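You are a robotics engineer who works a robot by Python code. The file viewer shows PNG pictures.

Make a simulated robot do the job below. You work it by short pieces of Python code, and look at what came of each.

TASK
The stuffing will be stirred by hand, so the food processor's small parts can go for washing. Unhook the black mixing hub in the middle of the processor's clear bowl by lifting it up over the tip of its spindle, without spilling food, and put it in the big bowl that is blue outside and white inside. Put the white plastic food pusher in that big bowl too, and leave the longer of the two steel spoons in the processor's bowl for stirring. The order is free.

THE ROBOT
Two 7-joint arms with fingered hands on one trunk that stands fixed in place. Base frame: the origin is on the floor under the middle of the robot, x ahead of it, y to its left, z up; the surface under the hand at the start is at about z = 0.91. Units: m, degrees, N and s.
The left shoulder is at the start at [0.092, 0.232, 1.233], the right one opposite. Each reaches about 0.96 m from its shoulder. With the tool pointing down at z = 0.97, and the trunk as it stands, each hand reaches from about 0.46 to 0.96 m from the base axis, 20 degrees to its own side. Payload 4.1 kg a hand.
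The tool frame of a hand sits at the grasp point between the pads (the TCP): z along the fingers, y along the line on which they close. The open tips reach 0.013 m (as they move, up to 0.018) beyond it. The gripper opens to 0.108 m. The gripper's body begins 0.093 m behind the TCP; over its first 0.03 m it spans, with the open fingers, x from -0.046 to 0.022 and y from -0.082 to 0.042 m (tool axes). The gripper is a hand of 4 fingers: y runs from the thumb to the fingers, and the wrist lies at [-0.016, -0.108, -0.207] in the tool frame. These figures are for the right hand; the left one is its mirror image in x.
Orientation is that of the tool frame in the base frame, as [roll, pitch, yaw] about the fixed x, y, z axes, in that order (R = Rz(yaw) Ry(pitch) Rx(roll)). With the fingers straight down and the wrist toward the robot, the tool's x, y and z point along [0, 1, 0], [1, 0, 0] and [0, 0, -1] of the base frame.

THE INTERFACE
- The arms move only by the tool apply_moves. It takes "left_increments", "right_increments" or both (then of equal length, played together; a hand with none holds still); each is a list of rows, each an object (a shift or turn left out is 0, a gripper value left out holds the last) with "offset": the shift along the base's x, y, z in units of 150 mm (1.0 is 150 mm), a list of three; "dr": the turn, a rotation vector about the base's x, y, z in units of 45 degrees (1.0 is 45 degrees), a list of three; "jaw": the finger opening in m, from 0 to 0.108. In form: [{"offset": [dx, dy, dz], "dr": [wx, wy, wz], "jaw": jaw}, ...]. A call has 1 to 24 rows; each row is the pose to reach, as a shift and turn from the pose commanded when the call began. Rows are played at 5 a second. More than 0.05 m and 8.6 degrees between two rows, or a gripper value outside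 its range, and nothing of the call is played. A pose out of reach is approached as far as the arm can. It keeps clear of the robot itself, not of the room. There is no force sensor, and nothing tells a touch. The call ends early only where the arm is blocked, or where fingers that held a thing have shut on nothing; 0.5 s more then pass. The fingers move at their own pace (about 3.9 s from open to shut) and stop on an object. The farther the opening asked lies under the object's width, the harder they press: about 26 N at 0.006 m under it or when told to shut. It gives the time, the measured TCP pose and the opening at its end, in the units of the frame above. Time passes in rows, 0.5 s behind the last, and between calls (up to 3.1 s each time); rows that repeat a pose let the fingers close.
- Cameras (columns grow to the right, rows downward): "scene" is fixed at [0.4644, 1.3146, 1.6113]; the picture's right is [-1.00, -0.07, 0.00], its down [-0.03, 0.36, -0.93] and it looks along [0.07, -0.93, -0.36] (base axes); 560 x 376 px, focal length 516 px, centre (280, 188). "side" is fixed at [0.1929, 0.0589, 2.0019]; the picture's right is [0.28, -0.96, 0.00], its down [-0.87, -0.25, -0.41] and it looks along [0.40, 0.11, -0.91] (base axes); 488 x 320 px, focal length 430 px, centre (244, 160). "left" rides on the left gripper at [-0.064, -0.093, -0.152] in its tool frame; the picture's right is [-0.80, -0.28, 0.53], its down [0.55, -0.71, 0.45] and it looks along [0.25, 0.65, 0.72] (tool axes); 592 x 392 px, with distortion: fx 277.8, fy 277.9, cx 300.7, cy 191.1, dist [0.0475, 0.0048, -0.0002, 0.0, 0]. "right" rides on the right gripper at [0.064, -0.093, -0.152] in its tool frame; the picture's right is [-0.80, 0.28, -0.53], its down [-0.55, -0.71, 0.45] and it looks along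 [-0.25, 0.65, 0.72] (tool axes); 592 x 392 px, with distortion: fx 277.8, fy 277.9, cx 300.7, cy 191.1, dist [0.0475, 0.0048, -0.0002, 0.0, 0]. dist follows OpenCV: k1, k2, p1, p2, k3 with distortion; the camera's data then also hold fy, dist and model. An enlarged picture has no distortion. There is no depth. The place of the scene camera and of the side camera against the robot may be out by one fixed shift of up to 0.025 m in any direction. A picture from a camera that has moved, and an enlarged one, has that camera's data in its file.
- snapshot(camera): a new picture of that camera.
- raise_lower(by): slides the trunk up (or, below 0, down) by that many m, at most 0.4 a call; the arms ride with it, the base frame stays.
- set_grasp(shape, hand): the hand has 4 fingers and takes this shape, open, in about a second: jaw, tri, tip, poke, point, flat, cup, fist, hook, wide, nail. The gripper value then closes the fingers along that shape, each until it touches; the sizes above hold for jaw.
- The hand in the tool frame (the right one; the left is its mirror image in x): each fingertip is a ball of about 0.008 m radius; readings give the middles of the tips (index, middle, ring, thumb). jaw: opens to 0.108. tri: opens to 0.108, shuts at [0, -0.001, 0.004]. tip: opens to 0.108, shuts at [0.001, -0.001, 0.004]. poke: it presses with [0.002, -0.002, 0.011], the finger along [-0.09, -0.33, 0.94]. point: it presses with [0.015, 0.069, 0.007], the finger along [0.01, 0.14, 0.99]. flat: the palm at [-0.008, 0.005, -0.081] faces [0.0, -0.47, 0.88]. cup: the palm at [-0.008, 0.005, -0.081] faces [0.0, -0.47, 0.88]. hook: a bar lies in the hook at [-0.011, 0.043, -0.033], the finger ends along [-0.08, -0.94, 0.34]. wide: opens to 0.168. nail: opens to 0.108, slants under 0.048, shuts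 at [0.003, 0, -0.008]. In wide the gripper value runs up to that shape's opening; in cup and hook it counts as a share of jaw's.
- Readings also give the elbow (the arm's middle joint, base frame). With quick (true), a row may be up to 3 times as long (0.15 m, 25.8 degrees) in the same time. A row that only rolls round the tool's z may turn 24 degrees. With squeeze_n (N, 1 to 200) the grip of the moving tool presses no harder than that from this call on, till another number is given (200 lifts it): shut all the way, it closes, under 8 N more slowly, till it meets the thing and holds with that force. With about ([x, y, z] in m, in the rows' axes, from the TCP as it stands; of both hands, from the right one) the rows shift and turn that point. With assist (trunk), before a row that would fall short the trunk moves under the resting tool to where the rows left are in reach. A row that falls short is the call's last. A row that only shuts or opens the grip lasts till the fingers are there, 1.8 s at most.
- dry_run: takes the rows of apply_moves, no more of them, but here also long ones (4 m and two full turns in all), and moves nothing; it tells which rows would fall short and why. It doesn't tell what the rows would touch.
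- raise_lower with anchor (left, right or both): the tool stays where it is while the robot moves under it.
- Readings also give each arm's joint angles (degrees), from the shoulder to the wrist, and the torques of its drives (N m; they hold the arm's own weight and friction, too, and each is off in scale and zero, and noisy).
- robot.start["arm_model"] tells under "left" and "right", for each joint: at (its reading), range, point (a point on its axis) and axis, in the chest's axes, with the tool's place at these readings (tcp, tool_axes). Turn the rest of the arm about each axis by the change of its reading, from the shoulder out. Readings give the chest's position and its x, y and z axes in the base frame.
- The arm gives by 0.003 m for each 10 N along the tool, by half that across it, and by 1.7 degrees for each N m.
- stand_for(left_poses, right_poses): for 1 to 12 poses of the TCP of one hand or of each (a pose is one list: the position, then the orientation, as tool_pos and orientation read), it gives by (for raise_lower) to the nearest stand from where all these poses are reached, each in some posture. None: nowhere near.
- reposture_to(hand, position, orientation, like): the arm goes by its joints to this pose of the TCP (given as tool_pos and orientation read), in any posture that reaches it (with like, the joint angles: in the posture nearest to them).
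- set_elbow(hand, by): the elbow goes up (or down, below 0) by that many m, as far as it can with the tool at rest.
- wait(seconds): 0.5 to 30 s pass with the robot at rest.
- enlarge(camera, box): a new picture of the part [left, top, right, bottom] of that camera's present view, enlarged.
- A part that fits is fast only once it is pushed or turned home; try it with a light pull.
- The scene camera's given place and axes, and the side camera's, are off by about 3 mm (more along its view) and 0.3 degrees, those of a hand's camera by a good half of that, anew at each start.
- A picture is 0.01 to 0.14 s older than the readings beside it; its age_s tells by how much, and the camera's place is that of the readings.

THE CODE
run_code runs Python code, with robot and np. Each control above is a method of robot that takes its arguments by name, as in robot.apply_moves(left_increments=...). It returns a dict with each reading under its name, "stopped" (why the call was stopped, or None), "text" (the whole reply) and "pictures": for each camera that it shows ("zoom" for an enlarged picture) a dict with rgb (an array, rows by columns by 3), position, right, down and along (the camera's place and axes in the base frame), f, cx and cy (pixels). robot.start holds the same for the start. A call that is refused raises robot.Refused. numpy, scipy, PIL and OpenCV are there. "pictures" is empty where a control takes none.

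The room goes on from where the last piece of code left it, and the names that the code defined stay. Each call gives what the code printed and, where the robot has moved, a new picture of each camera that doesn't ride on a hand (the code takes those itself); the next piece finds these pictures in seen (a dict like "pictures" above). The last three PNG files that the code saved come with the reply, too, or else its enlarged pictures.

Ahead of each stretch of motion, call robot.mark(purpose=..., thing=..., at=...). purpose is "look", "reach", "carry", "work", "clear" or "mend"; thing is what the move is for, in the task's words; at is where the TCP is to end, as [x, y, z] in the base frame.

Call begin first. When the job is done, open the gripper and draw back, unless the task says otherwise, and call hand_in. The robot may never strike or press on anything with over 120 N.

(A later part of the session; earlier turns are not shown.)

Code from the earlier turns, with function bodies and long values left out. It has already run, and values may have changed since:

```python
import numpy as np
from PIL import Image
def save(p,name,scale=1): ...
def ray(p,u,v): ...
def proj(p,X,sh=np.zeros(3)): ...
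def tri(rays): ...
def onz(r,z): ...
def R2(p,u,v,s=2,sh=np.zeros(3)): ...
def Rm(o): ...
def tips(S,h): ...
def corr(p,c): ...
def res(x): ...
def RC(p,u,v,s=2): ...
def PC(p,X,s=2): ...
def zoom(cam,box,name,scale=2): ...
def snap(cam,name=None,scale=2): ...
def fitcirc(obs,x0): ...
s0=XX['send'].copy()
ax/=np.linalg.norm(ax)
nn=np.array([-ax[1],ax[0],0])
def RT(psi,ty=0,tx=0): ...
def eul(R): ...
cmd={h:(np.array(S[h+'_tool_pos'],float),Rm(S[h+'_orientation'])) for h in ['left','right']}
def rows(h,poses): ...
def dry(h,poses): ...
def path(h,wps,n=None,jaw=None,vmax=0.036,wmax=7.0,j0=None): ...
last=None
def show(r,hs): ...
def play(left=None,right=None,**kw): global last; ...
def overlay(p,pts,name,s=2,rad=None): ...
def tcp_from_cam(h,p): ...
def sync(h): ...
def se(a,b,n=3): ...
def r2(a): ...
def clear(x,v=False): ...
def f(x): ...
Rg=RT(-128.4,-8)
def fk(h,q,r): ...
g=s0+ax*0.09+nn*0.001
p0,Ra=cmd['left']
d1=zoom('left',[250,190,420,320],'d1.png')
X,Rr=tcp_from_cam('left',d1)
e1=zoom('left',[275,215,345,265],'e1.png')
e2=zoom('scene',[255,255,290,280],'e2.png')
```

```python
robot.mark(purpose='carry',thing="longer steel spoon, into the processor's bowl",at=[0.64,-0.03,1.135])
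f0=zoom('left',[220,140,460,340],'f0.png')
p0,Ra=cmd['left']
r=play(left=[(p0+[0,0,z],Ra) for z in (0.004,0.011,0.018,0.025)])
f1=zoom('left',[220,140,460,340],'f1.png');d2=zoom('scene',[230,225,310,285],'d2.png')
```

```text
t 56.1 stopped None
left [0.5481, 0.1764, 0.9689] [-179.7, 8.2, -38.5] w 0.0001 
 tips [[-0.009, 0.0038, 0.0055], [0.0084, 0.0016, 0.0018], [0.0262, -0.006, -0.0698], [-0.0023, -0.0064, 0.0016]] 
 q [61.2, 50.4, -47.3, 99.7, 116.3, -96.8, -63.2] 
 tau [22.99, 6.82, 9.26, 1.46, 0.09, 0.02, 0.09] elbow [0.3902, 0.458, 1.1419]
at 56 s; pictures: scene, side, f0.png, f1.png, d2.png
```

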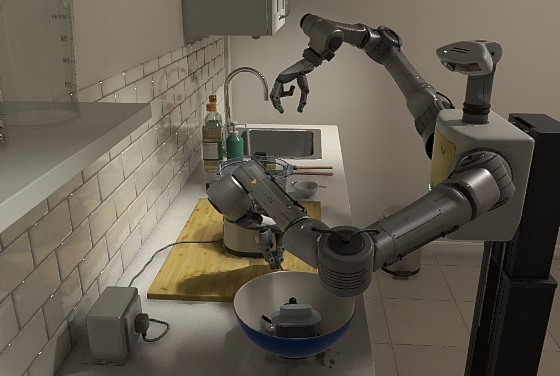

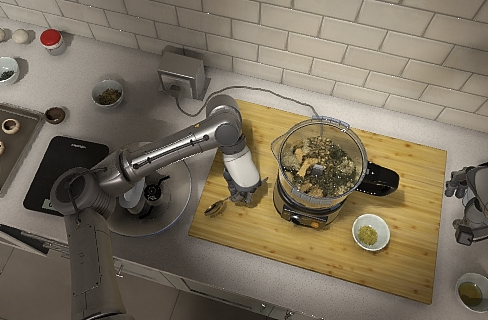

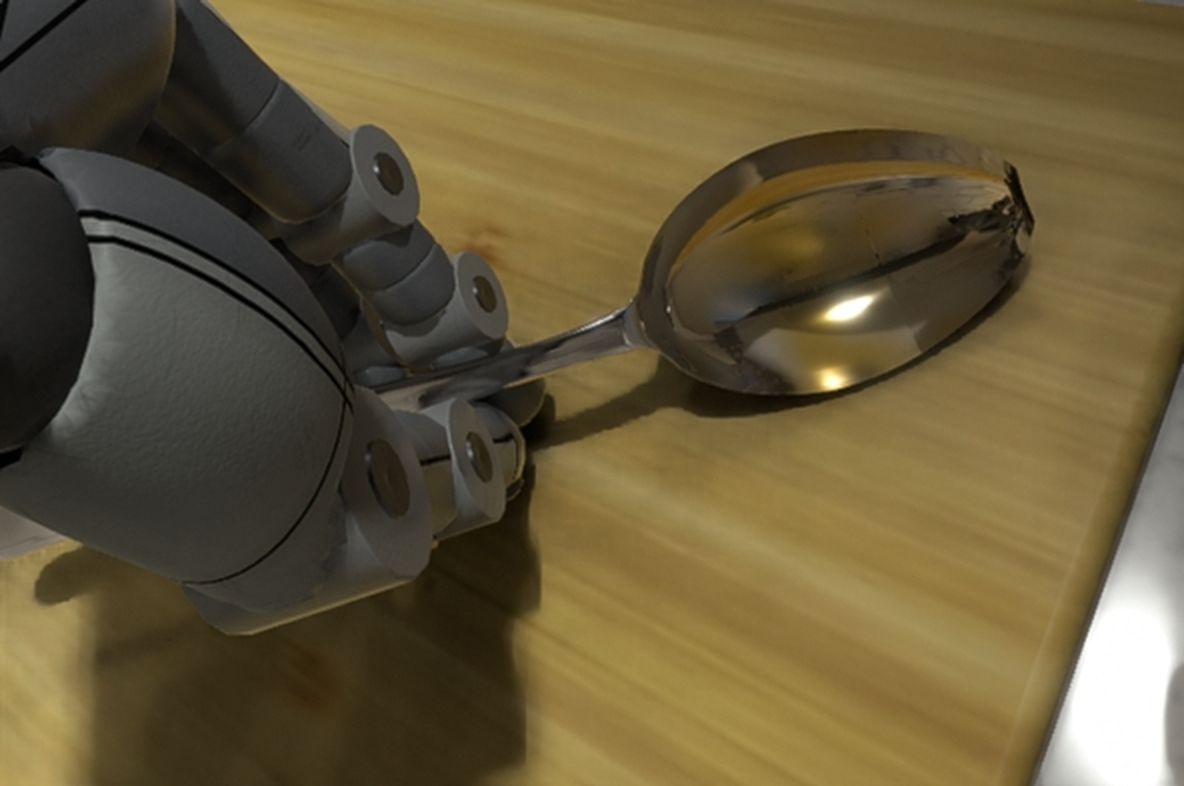

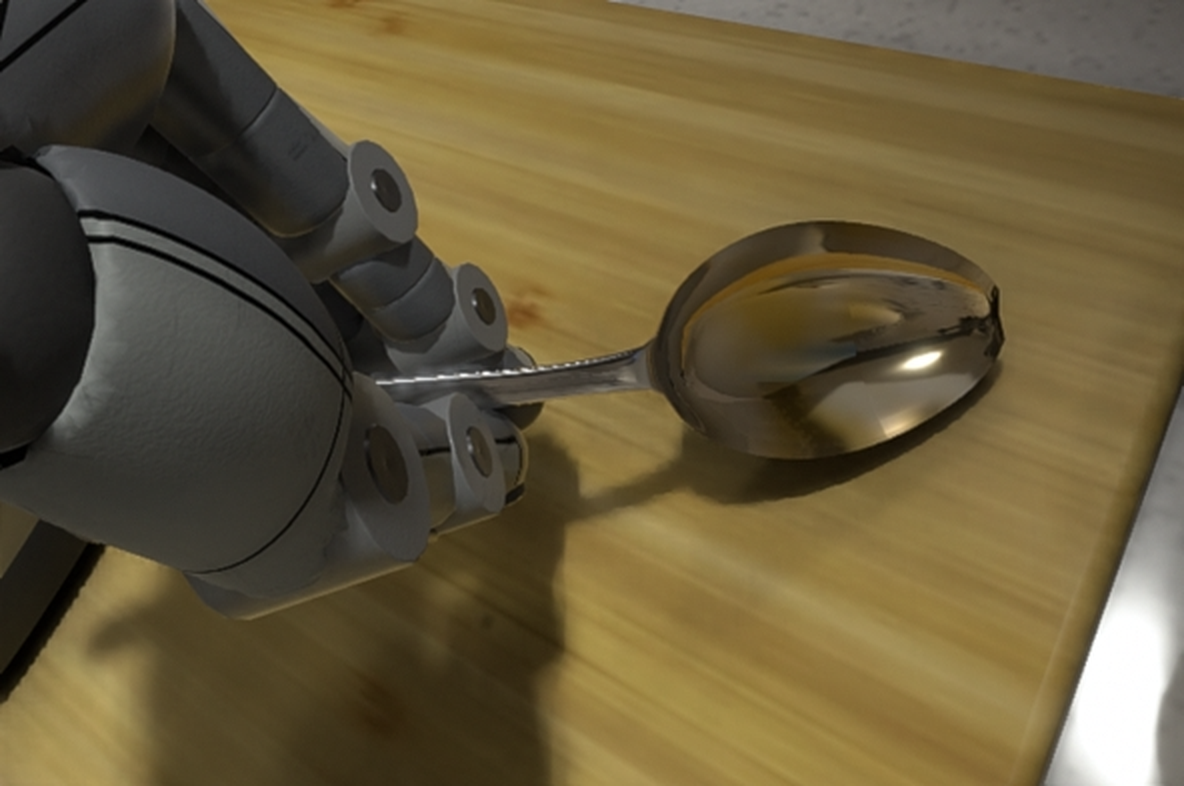

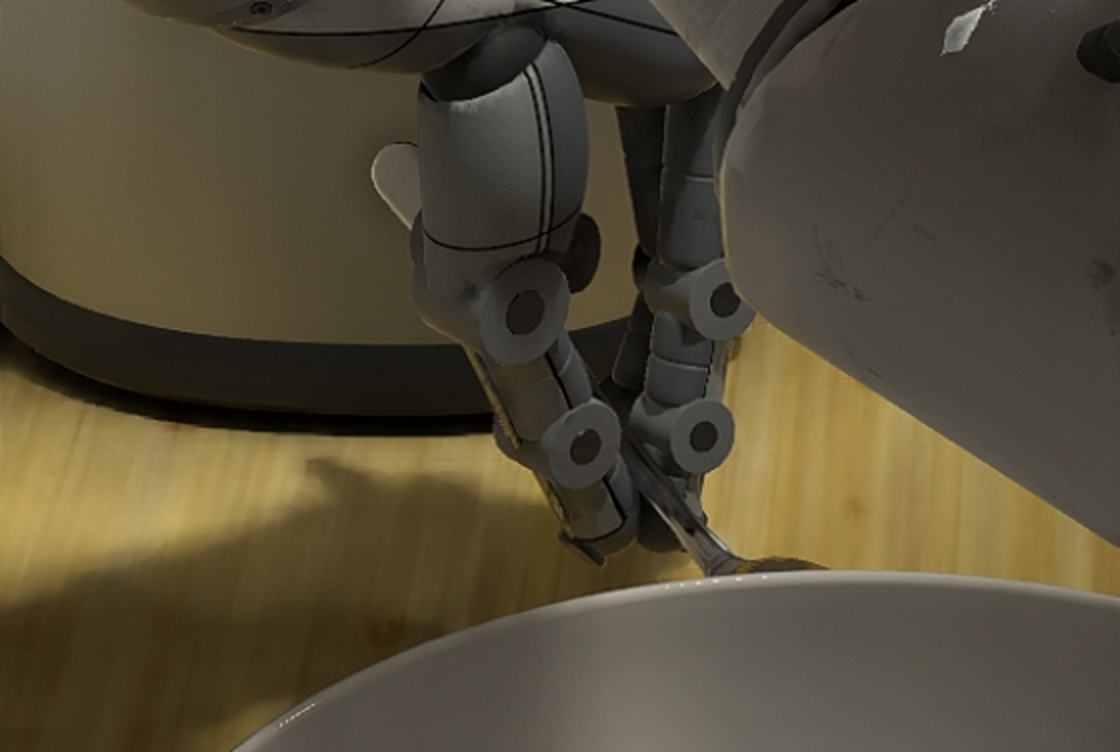

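```python
p0,Ra=cmd['left']
robot.mark(purpose='mend',thing='longer steel spoon, laid back for a firmer grip',at=[float(v) for v in p0-[0,0,0.025]])
r=play(left=[(p0-[0,0,z],Ra) for z in (0.005,0.013,0.021,0.025)]+[(p0-[0,0,0.025],Ra,0.026)])
f1=zoom('left',[220,170,460,370],'f1.png');d2=zoom('scene',[240,240,300,285],'d2.png');e3=zoom('side',[195,170,275,225],'e3.png')
print(tcp_from_cam('left',f1)[0])
```

```text
t 58.6 stopped None
left [0.5486, 0.1746, 0.944] [-179.8, 8.1, -38.5] w 0.0306 
 tips [[-0.0092, 0.0212, 0.0042], [0.0085, 0.0277, 0.0042], [0.027, -0.0063, -0.0596], [0.0007, -0.0226, 0.0041]] 
 q [59.4, 49.4, -48.2, 98.9, 114.2, -95.8, -64.8] 
 tau [22.17, 7.49, 8.4, 1.39, -0.1, -0.14, -0.05] elbow [0.391, 0.4594, 1.1237]
[0.54846768 0.17617086 0.9459731 ]
at 59 s; pictures: scene, side, f1.png, d2.png, e3.png
```

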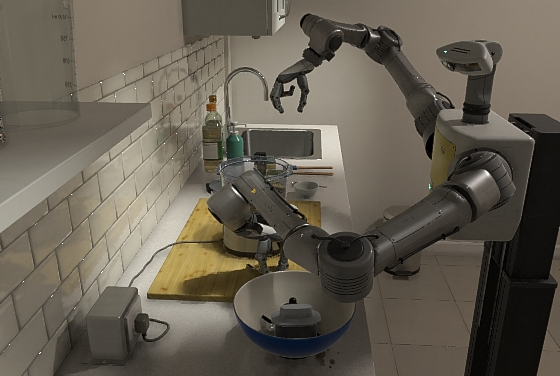

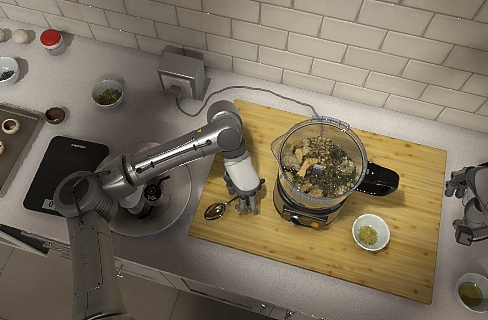

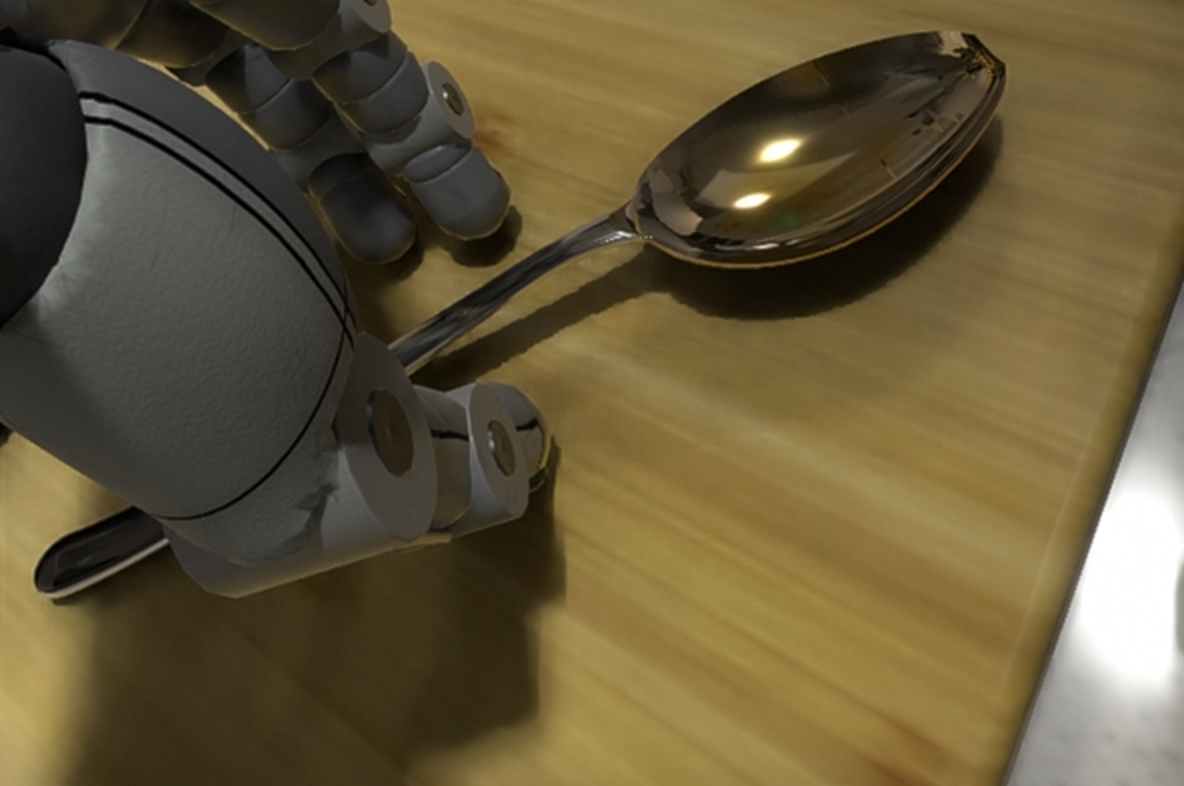

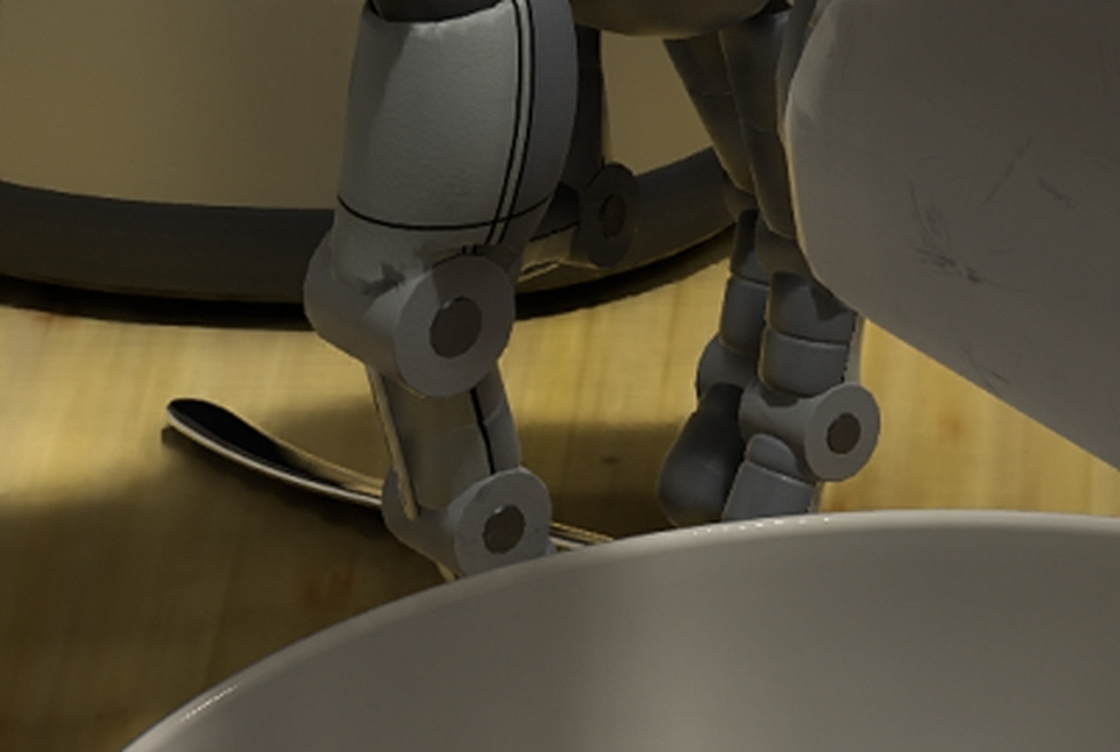

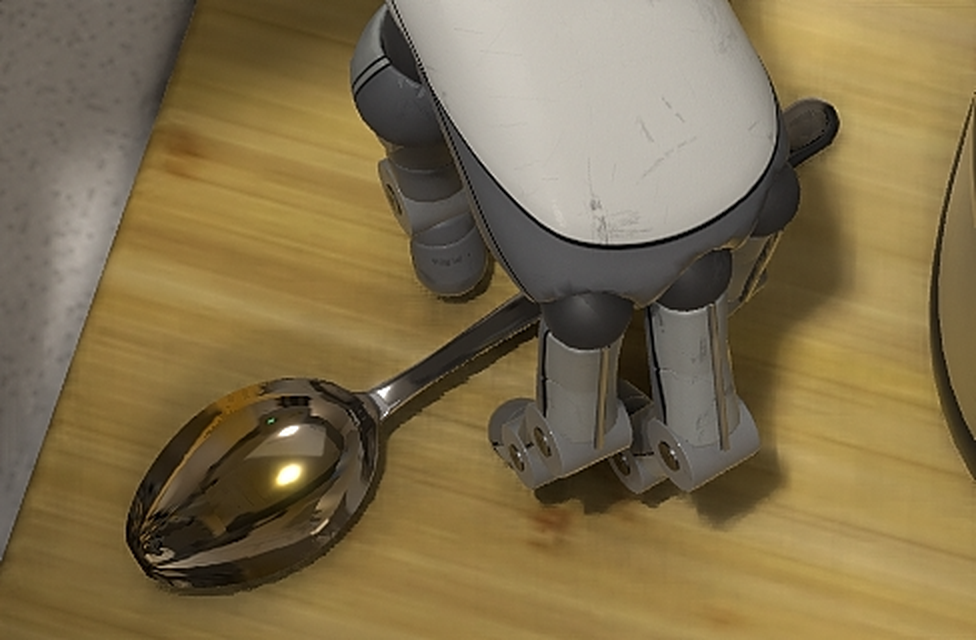

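```python
f2=zoom('left',[220,170,460,370],'f2.png');g2=zoom('scene',[240,240,300,285],'g2.png');g3=zoom('side',[195,170,275,225],'g3.png')
print(tcp_from_cam('left',f2)[0])
```

```text
[0.54846768 0.17617086 0.9459731 ]
at 59 s; pictures: f2.png, g2.png, g3.png
```

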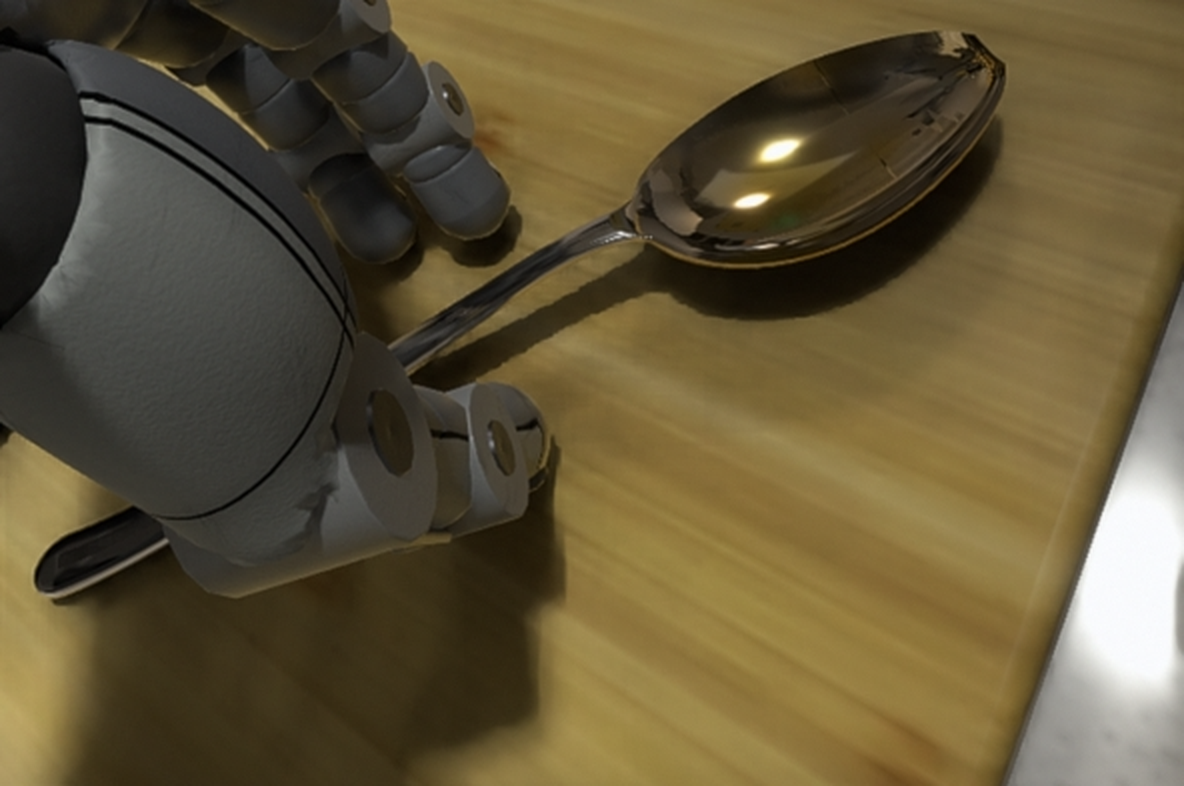

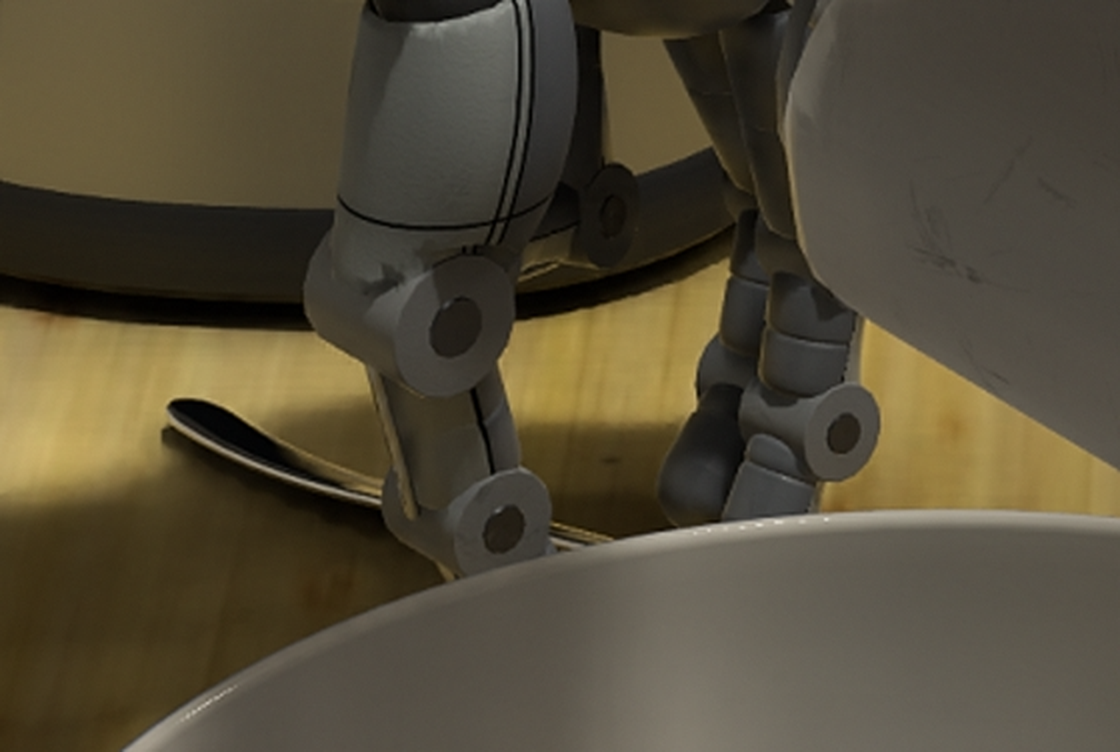

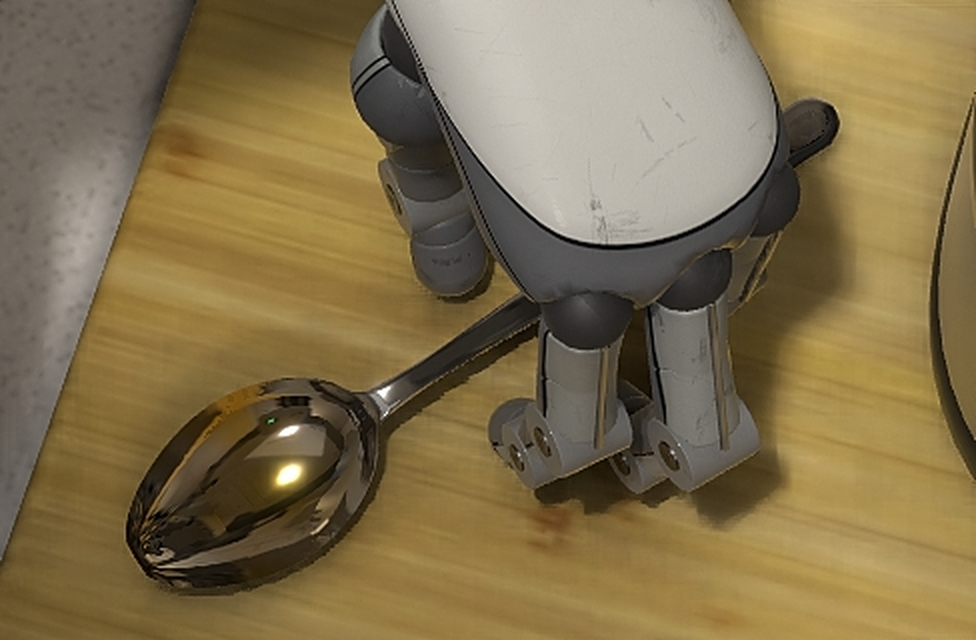

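```python
end=tri([RC(f2,38,582),RC(g2,178,403),RC(g3,832,108)]);neck=tri([RC(f2,630,221),RC(g3,376,403)]);tip=tri([RC(f2,991,48),RC(g3,138,567)])
print(end,neck,tip)
thb=tri([RC(f2,500,432),RC(g3,449,259)]);idx=tri([RC(f2,470,198),RC(g3,525,434)]);mid=tri([RC(f2,377,224),RC(g2,698,488)])
print(thb,idx,mid)
X,Rr=tcp_from_cam('left',f2);print(X+np.array(last['left_fingertips'])@Rr.T);print(tips(last,'left'))
s0n=end[0];axn=tip[0]-s0n;axn[2]=0;axn/=np.linalg.norm(axn);nnn=np.array([-axn[1],axn[0],0]);print(np.degrees(np.arctan2(axn[1],axn[0])))
def loc(Y): return np.array([(Y-s0n)@axn,(Y-s0n)@nnn,Y[2]]).round(4)
for n_,Y in dict(neck=neck[0],thb=thb[0],idx=idx[0],mid=mid[0],tcp=X).items(): print(n_,loc(Y))
cl=np.array([(630,221),(590,237),(550,258),(500,290),(450,323),(398,358)],float);tt=np.linspace(0,5,300); cc=np.stack([np.interp(tt,range(6),cl[:,i]) for i in range(2)],1)
for q in [(410,381),(450,355),(490,332),(530,309)]:
    r_=[tri([RC(g3,*q),RC(f2,*c)]) for c in cc]; i=np.argmin([sum(x[1]) for x in r_]); print(loc(r_[i][0]),r_[i][1],cc[i].round())
for p,q in [(f2,c) for c in cl]+[(g2,c) for c in [(240,435),(300,470),(375,495),(580,535)]]:
    o,d=RC(p,*q);print(loc(o+d*((s0n-o)@nnn)/(d@nnn)),end=' ')
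print();print('knot',onz(RC(f2,487,130),0.928),onz(RC(g3,548,517),0.928))
overlay(f2,list(X+np.array(last['left_fingertips'])[[0,1,3]]@Rr.T),'f2.png',rad=0.008)
```

```text
(array([0.62549762, 0.1187374 , 0.93161165]), [0.0014, 0.0012, 0.0003]) (array([0.52407943, 0.19654565, 0.94553098]), [0.0003, 0.0003]) (array([0.47527338, 0.23561254, 0.94180164]), [0.0001, 0.0001])
(array([0.56269582, 0.1913509 , 0.9403975 ]), [0.0001, 0.0001]) (array([0.52860281, 0.16344643, 0.93937201]), [0.0001, 0.0001]) (array([0.53977413, 0.14439881, 0.93392445]), [0.0008, 0.0008])
[[0.52766974 0.16564443 0.94307101]
 [0.53732133 0.14963793 0.94058229]
 [0.57976473 0.15916501 1.0012138 ]
 [0.56265716 0.19377162 0.94184954]]
[[0.52781244 0.16406516 0.94106495]
 [0.53747759 0.14807165 0.93854854]
 [0.57988643 0.15749777 0.99922249]
 [0.56277661 0.19221933 0.9399204 ]]
142.11692086415746
neck [1.278e-01 9.000e-04 9.455e-01]
thb [ 0.0942 -0.0187  0.9404]
idx [0.1039 0.0242 0.9394]
mid [0.0834 0.0324 0.9339]
tcp [0.0961 0.002  0.946 ]
[0.1187 0.0013 0.9462] [0.0, 0.0] [576. 244.]
[0.1079 0.0013 0.9453] [0.0, 0.0] [520. 277.]
[0.0972 0.0015 0.9432] [0.0, 0.0] [469. 310.]
[0.0864 0.0017 0.941 ] [0.0, 0.0] [420. 343.]
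[0.1282 0.     0.9469] [0.1214 0.     0.9484] [ 0.1141 -0.      0.9485] [0.1042 0.     0.947 ] [0.0938 0.     0.9451] [0.0826 0.     0.943 ] [0.0149 0.     0.9305] [0.028  0.     0.9293] [ 0.0443 -0.      0.9311] [0.0875 0.     0.9409] 
knot [0.51110467 0.15098975 0.928     ] [0.51507202 0.15435903 0.928     ]
at 59 s; pictures: f2.png
```

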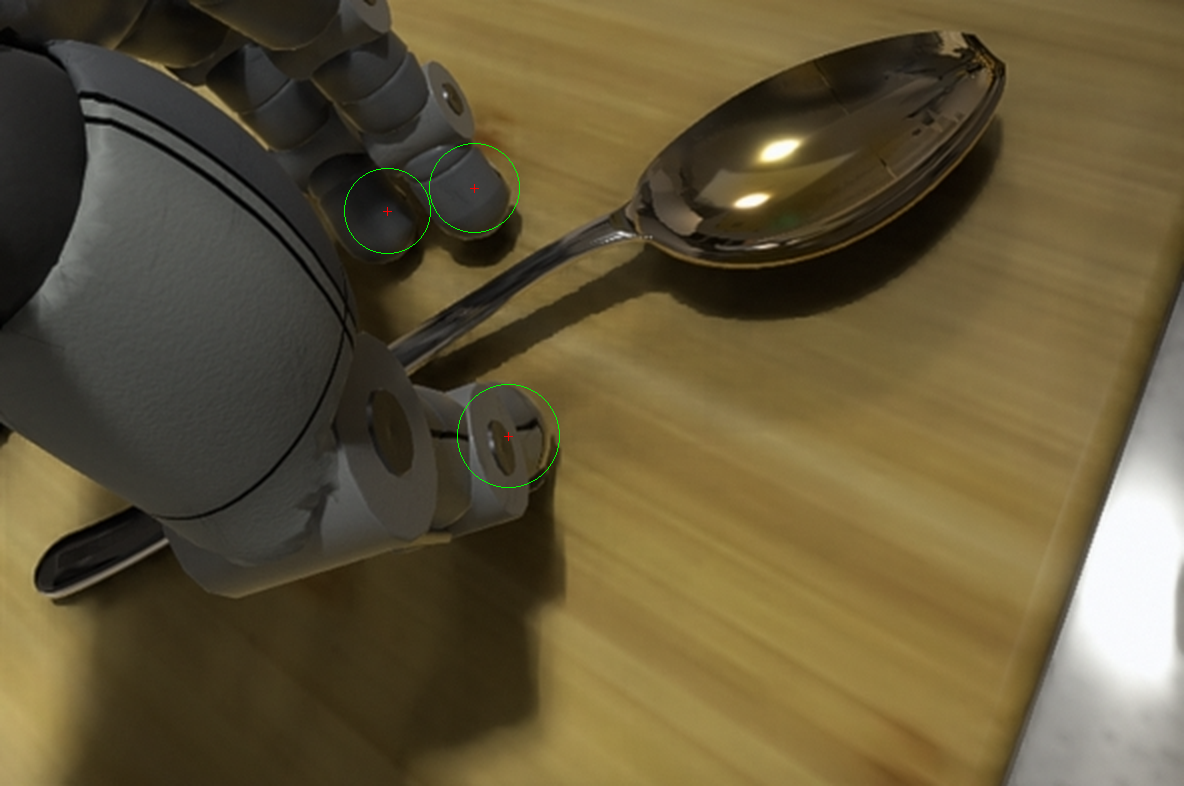

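```python
print('ring knuckle',onz(RC(g3,765,200),1.03))
p0,Ra=cmd['left']
tg=p0-axn*0.018-nnn*0.002+[0,0,0.001]
robot.mark(purpose='mend',thing='longer steel spoon, gripped anew',at=[float(v) for v in tg])
r=play(left=path('left',[(tg,RT(-128,-9))],n=4,jaw=0.018))
f2=zoom('left',[250,190,420,320],'f2.png');g2=zoom('scene',[240,240,300,285],'g2.png');g3=zoom('side',[195,170,275,225],'g3.png')
X,Rr=tcp_from_cam('left',f2);print(loc(X),loc(np.array(last['left_tool_pos'])))
```

```text
ring knuckle [0.56203329 0.12097079 1.03      ]
t 59.9 stopped None
left [0.5644, 0.1657, 0.9444] [179.9, 9.1, -38.1] w 0.0178 
 tips [[-0.0088, 0.015, 0.0044], [0.0104, 0.0155, 0.0045], [0.0267, -0.0083, -0.0615], [0.0004, -0.0137, 0.0024]] 
 q [61.2, 46.7, -48.8, 94.4, 113.9, -97.1, -65.1] 
 tau [23.78, 7.75, 9.41, 1.97, -0.15, 0.08, 0.12] elbow [0.4016, 0.4387, 1.1276]
[ 7.720e-02 -3.000e-04  9.456e-01] [7.710e-02 5.000e-04 9.444e-01]
at 60 s; pictures: scene, side, f2.png, g2.png, g3.png
```

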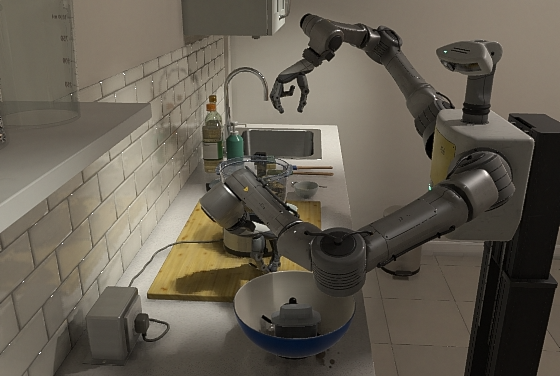

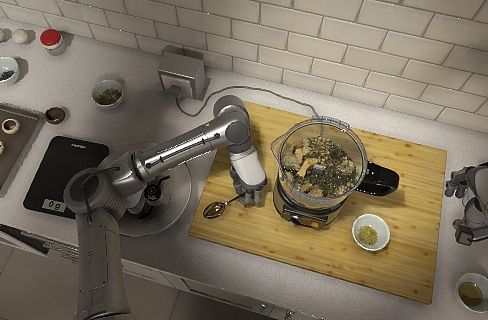

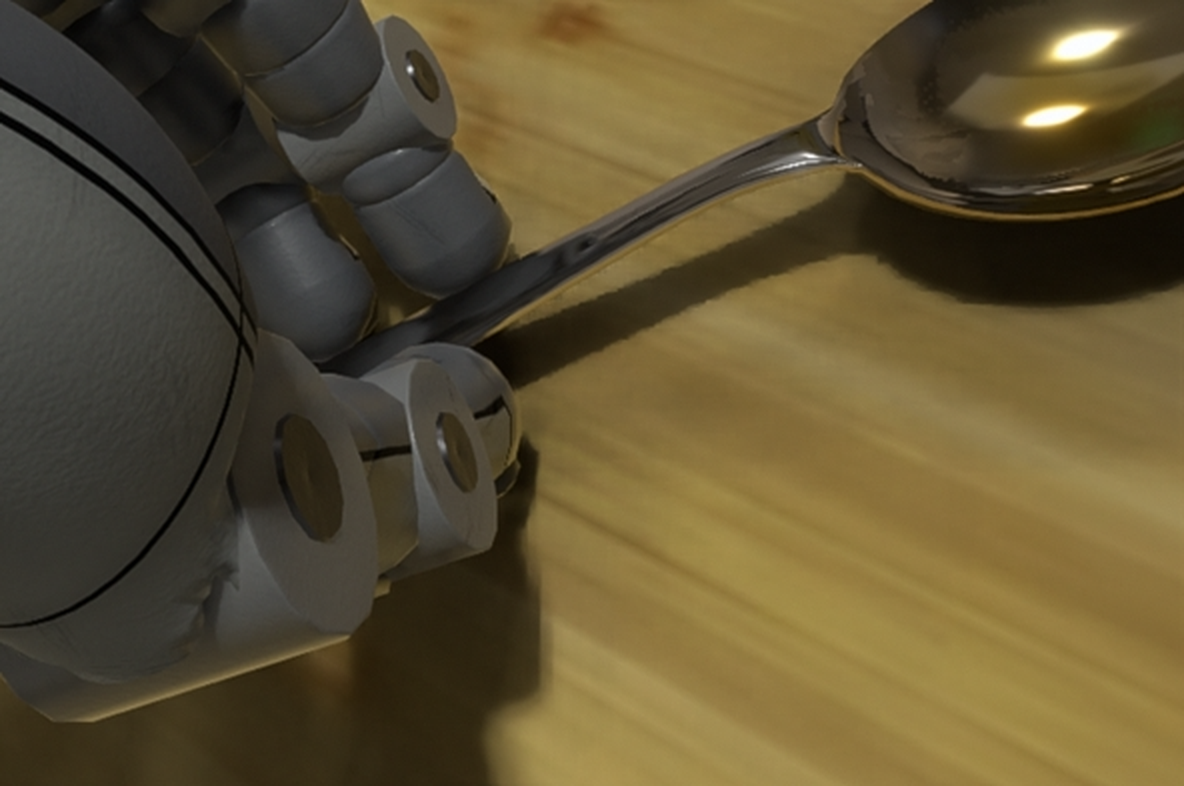

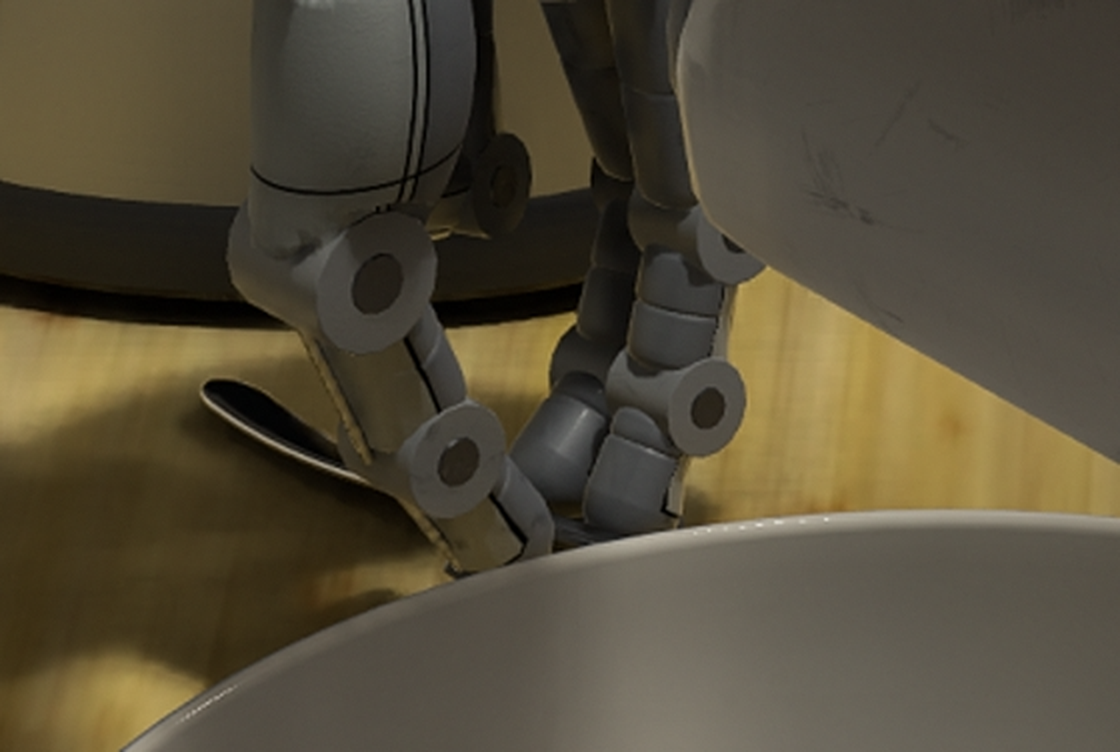

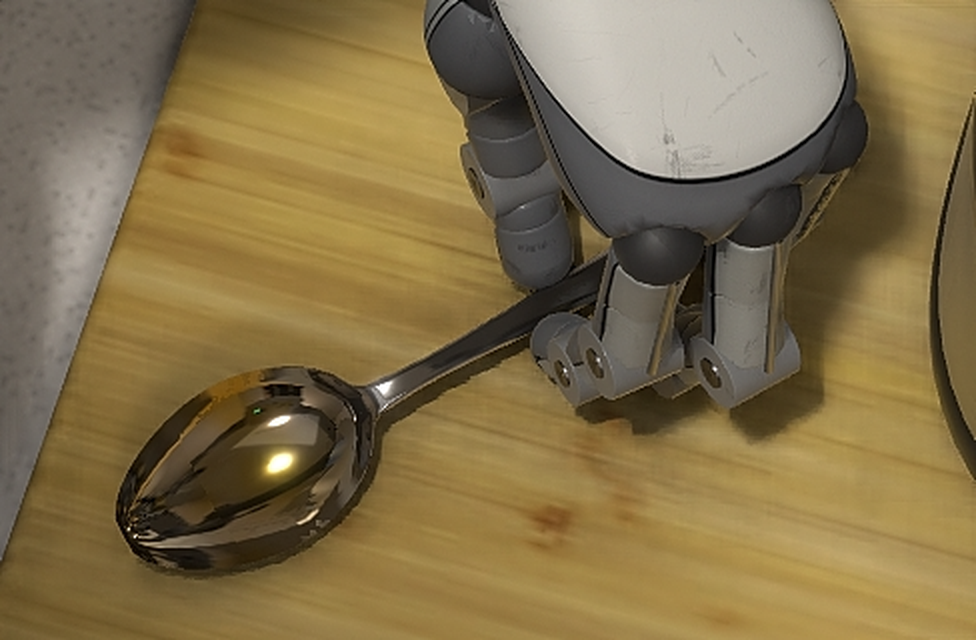

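```python
thb=tri([RC(f2,447,412),RC(g3,537,254)]);idx=tri([RC(f2,449,237),RC(g3,566,347),RC(g2,630,493)]);mid=tri([RC(f2,313,298),RC(g2,551,467)])
neck=tri([RC(f2,832,137),RC(g3,372,398)])
for n_,Y in dict(neck=neck,thb=thb,idx=idx,mid=mid).items(): print(n_,loc(Y[0]),Y[1])
cl=np.array([(832,137),(760,158),(680,195),(600,242),(520,285),(400,345)],float);tt=np.linspace(0,5,300); cc=np.stack([np.interp(tt,range(6),cl[:,i]) for i in range(2)],1)
for q in [(410,376),(450,354),(490,333),(530,313),(570,292)]:
    r_=[tri([RC(g3,*q),RC(f2,*c)]) for c in cc]; i=np.argmin([sum(x[1]) for x in r_]); print(loc(r_[i][0]),r_[i][1],cc[i].round())
print([loc(t) for t in tips(last,'left')])
print(loc(onz(RC(g2,208,385),0.931)))
```

```text
neck [ 1.275e-01 -8.000e-04  9.448e-01] [0.0, 0.0]
thb [ 0.0777 -0.0077  0.942 ] [0.0001, 0.0001]
idx [0.0849 0.0135 0.9409] [0.0007, 0.0003, 0.0006]
mid [0.0657 0.0168 0.937 ] [0.0002, 0.0002]
[1.18e-01 3.00e-04 9.46e-01] [0.0, 0.0] [744. 166.]
[0.1077 0.001  0.945 ] [0.0, 0.0] [657. 209.]
[0.0973 0.0017 0.9431] [0.0, 0.0] [575. 255.]
[0.0871 0.0026 0.9414] [0.0, 0.0] [496. 297.]
[0.0767 0.0034 0.9402] [0.0, 0.0] [416. 337.]
[array([0.0865, 0.0154, 0.9415]), array([0.0676, 0.016 , 0.9383]), array([ 0.0409, -0.0078,  1.0009]), array([ 0.077 , -0.0132,  0.9419])]
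[5.00e-04 7.30e-03 9.31e-01]
at 60 s; pictures: none, as the robot has not moved
```

```python
p0,Ra=cmd['left']
r=play(left=[(p0+[0,0,0.0005],Ra,0.0)]*5,squeeze_n=6)
f2=zoom('left',[250,190,420,320],'f2.png');g2=zoom('scene',[240,240,300,285],'g2.png');g3=zoom('side',[195,170,275,225],'g3.png')
X,Rr=tcp_from_cam('left',f2);print(loc(X),loc(np.array(last['left_tool_pos'])))
```

```text
t 61.9 stopped None
left [0.5643, 0.1656, 0.9449] [179.9, 9.0, -38.1] w 0.0002 
 tips [[-0.0086, 0.0094, 0.0054], [0.0079, 0.0112, 0.0042], [0.0273, -0.0067, -0.0692], [-0.0014, -0.0098, 0.0041]] 
 q [61.2, 46.7, -48.7, 94.4, 114.0, -97.1, -65.1] 
 tau [22.99, 7.24, 8.86, 1.33, -0.17, -0.06, 0.04] elbow [0.4016, 0.4387, 1.1276]
[ 7.720e-02 -2.000e-04  9.461e-01] [7.710e-02 6.000e-04 9.449e-01]
at 62 s; pictures: scene, side, f2.png, g2.png, g3.png
```

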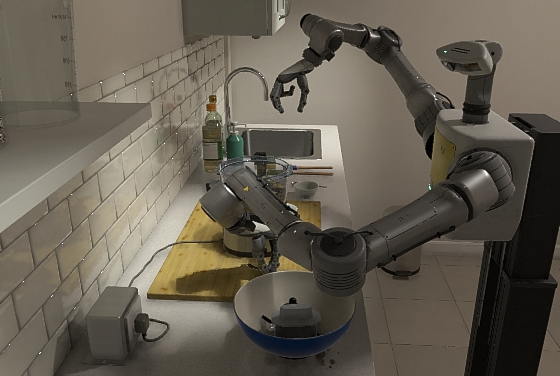

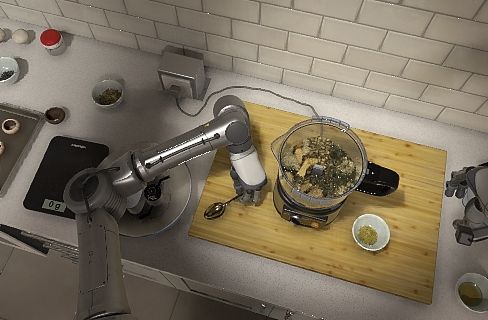

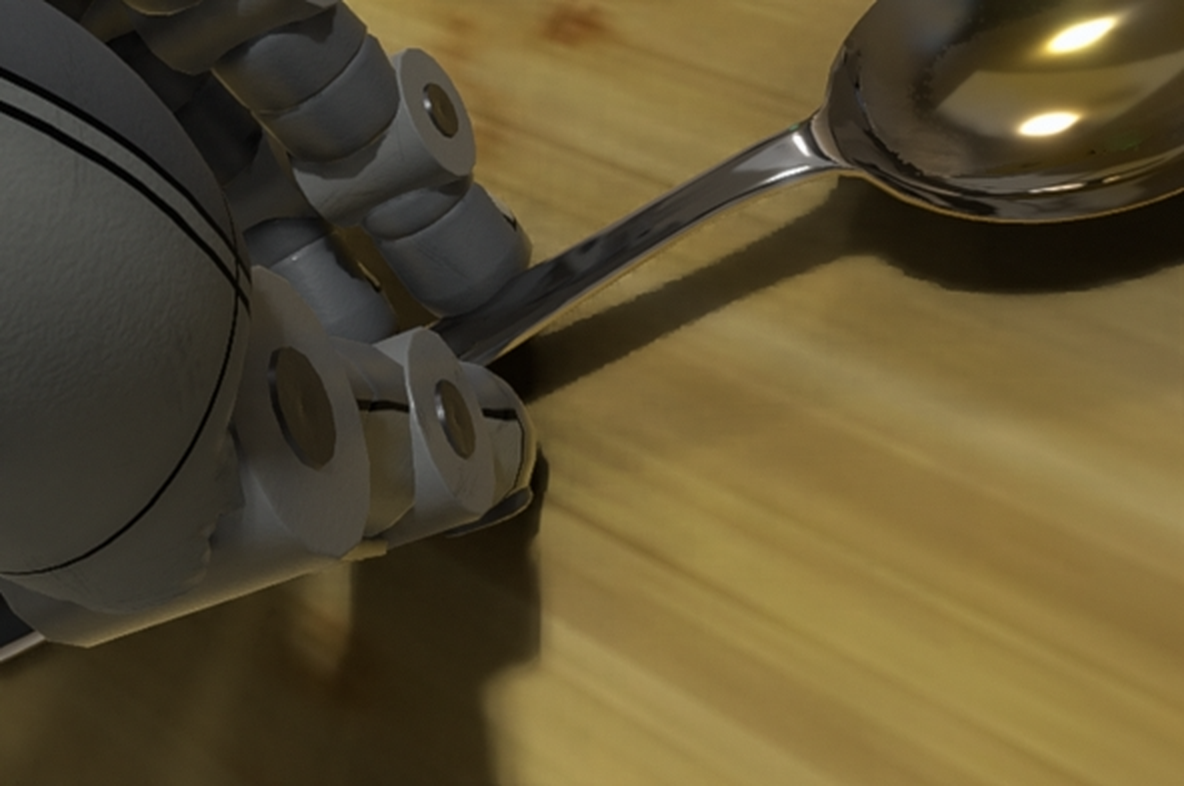

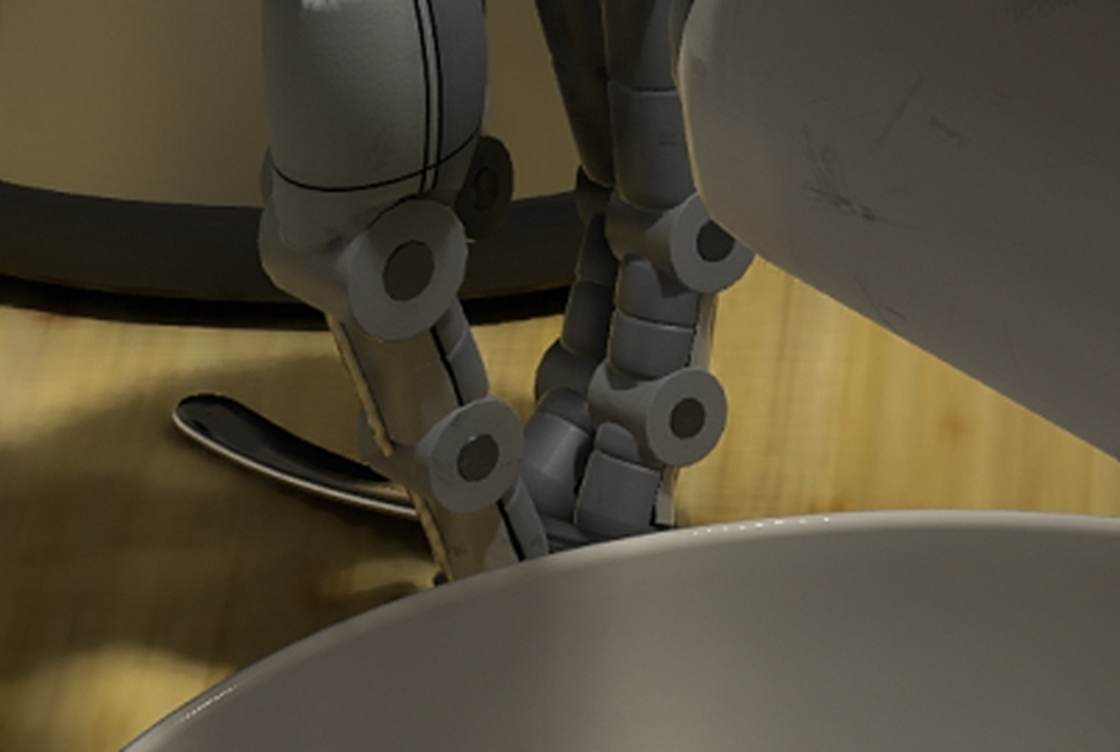

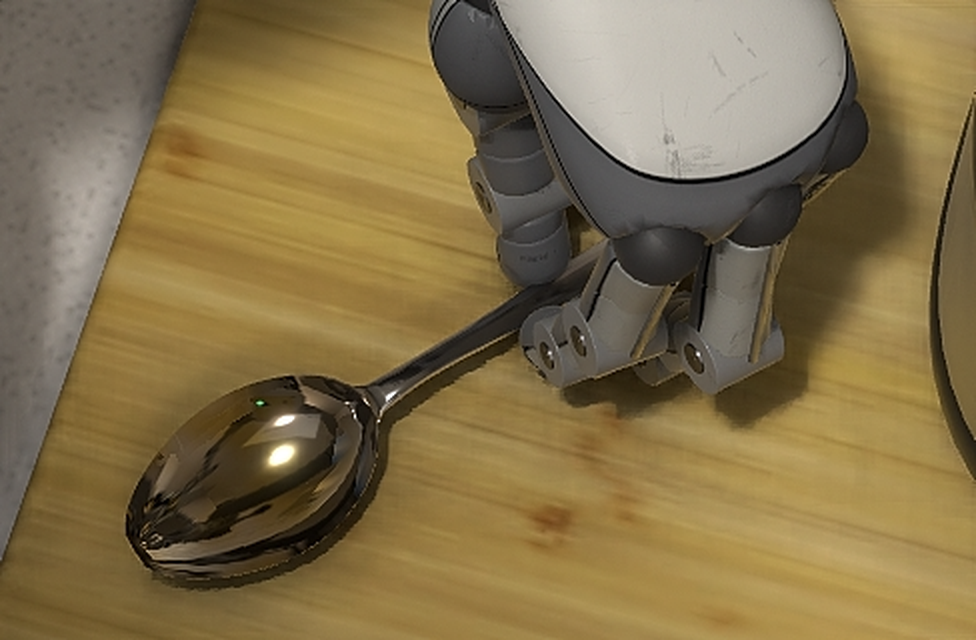

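```python
robot.mark(purpose='carry',thing="longer steel spoon, into the processor's bowl",at=[0.65,-0.03,1.14])
f0=zoom('left',[220,140,500,370],'f0.png')
p0,Ra=cmd['left']
r=play(left=[(p0+[0,0,z]+axn*a,Ra) for z,a in ((0.003,0),(0.009,0),(0.017,0.001),(0.025,0.003),(0.031,0.005))])
f1=zoom('left',[220,140,500,370],'f1.png');d2=zoom('scene',[230,225,310,285],'d2.png')
```

```text
t 63.4 stopped None
left [0.5604, 0.1698, 0.9773] [179.9, 9.0, -38.1] w 0.0002 
 tips [[-0.0089, 0.0067, 0.0035], [0.01, 0.0071, 0.0035], [0.0279, -0.0058, -0.0714], [-0.0013, -0.0039, 0.0015]] 
 q [62.8, 48.3, -47.0, 96.1, 116.6, -98.6, -62.8] 
 tau [24.49, 6.73, 8.83, 1.09, 0.02, -0.09, -0.1] elbow [0.3985, 0.4449, 1.1441]
at 63 s; pictures: scene, side, f0.png, f1.png, d2.png
```

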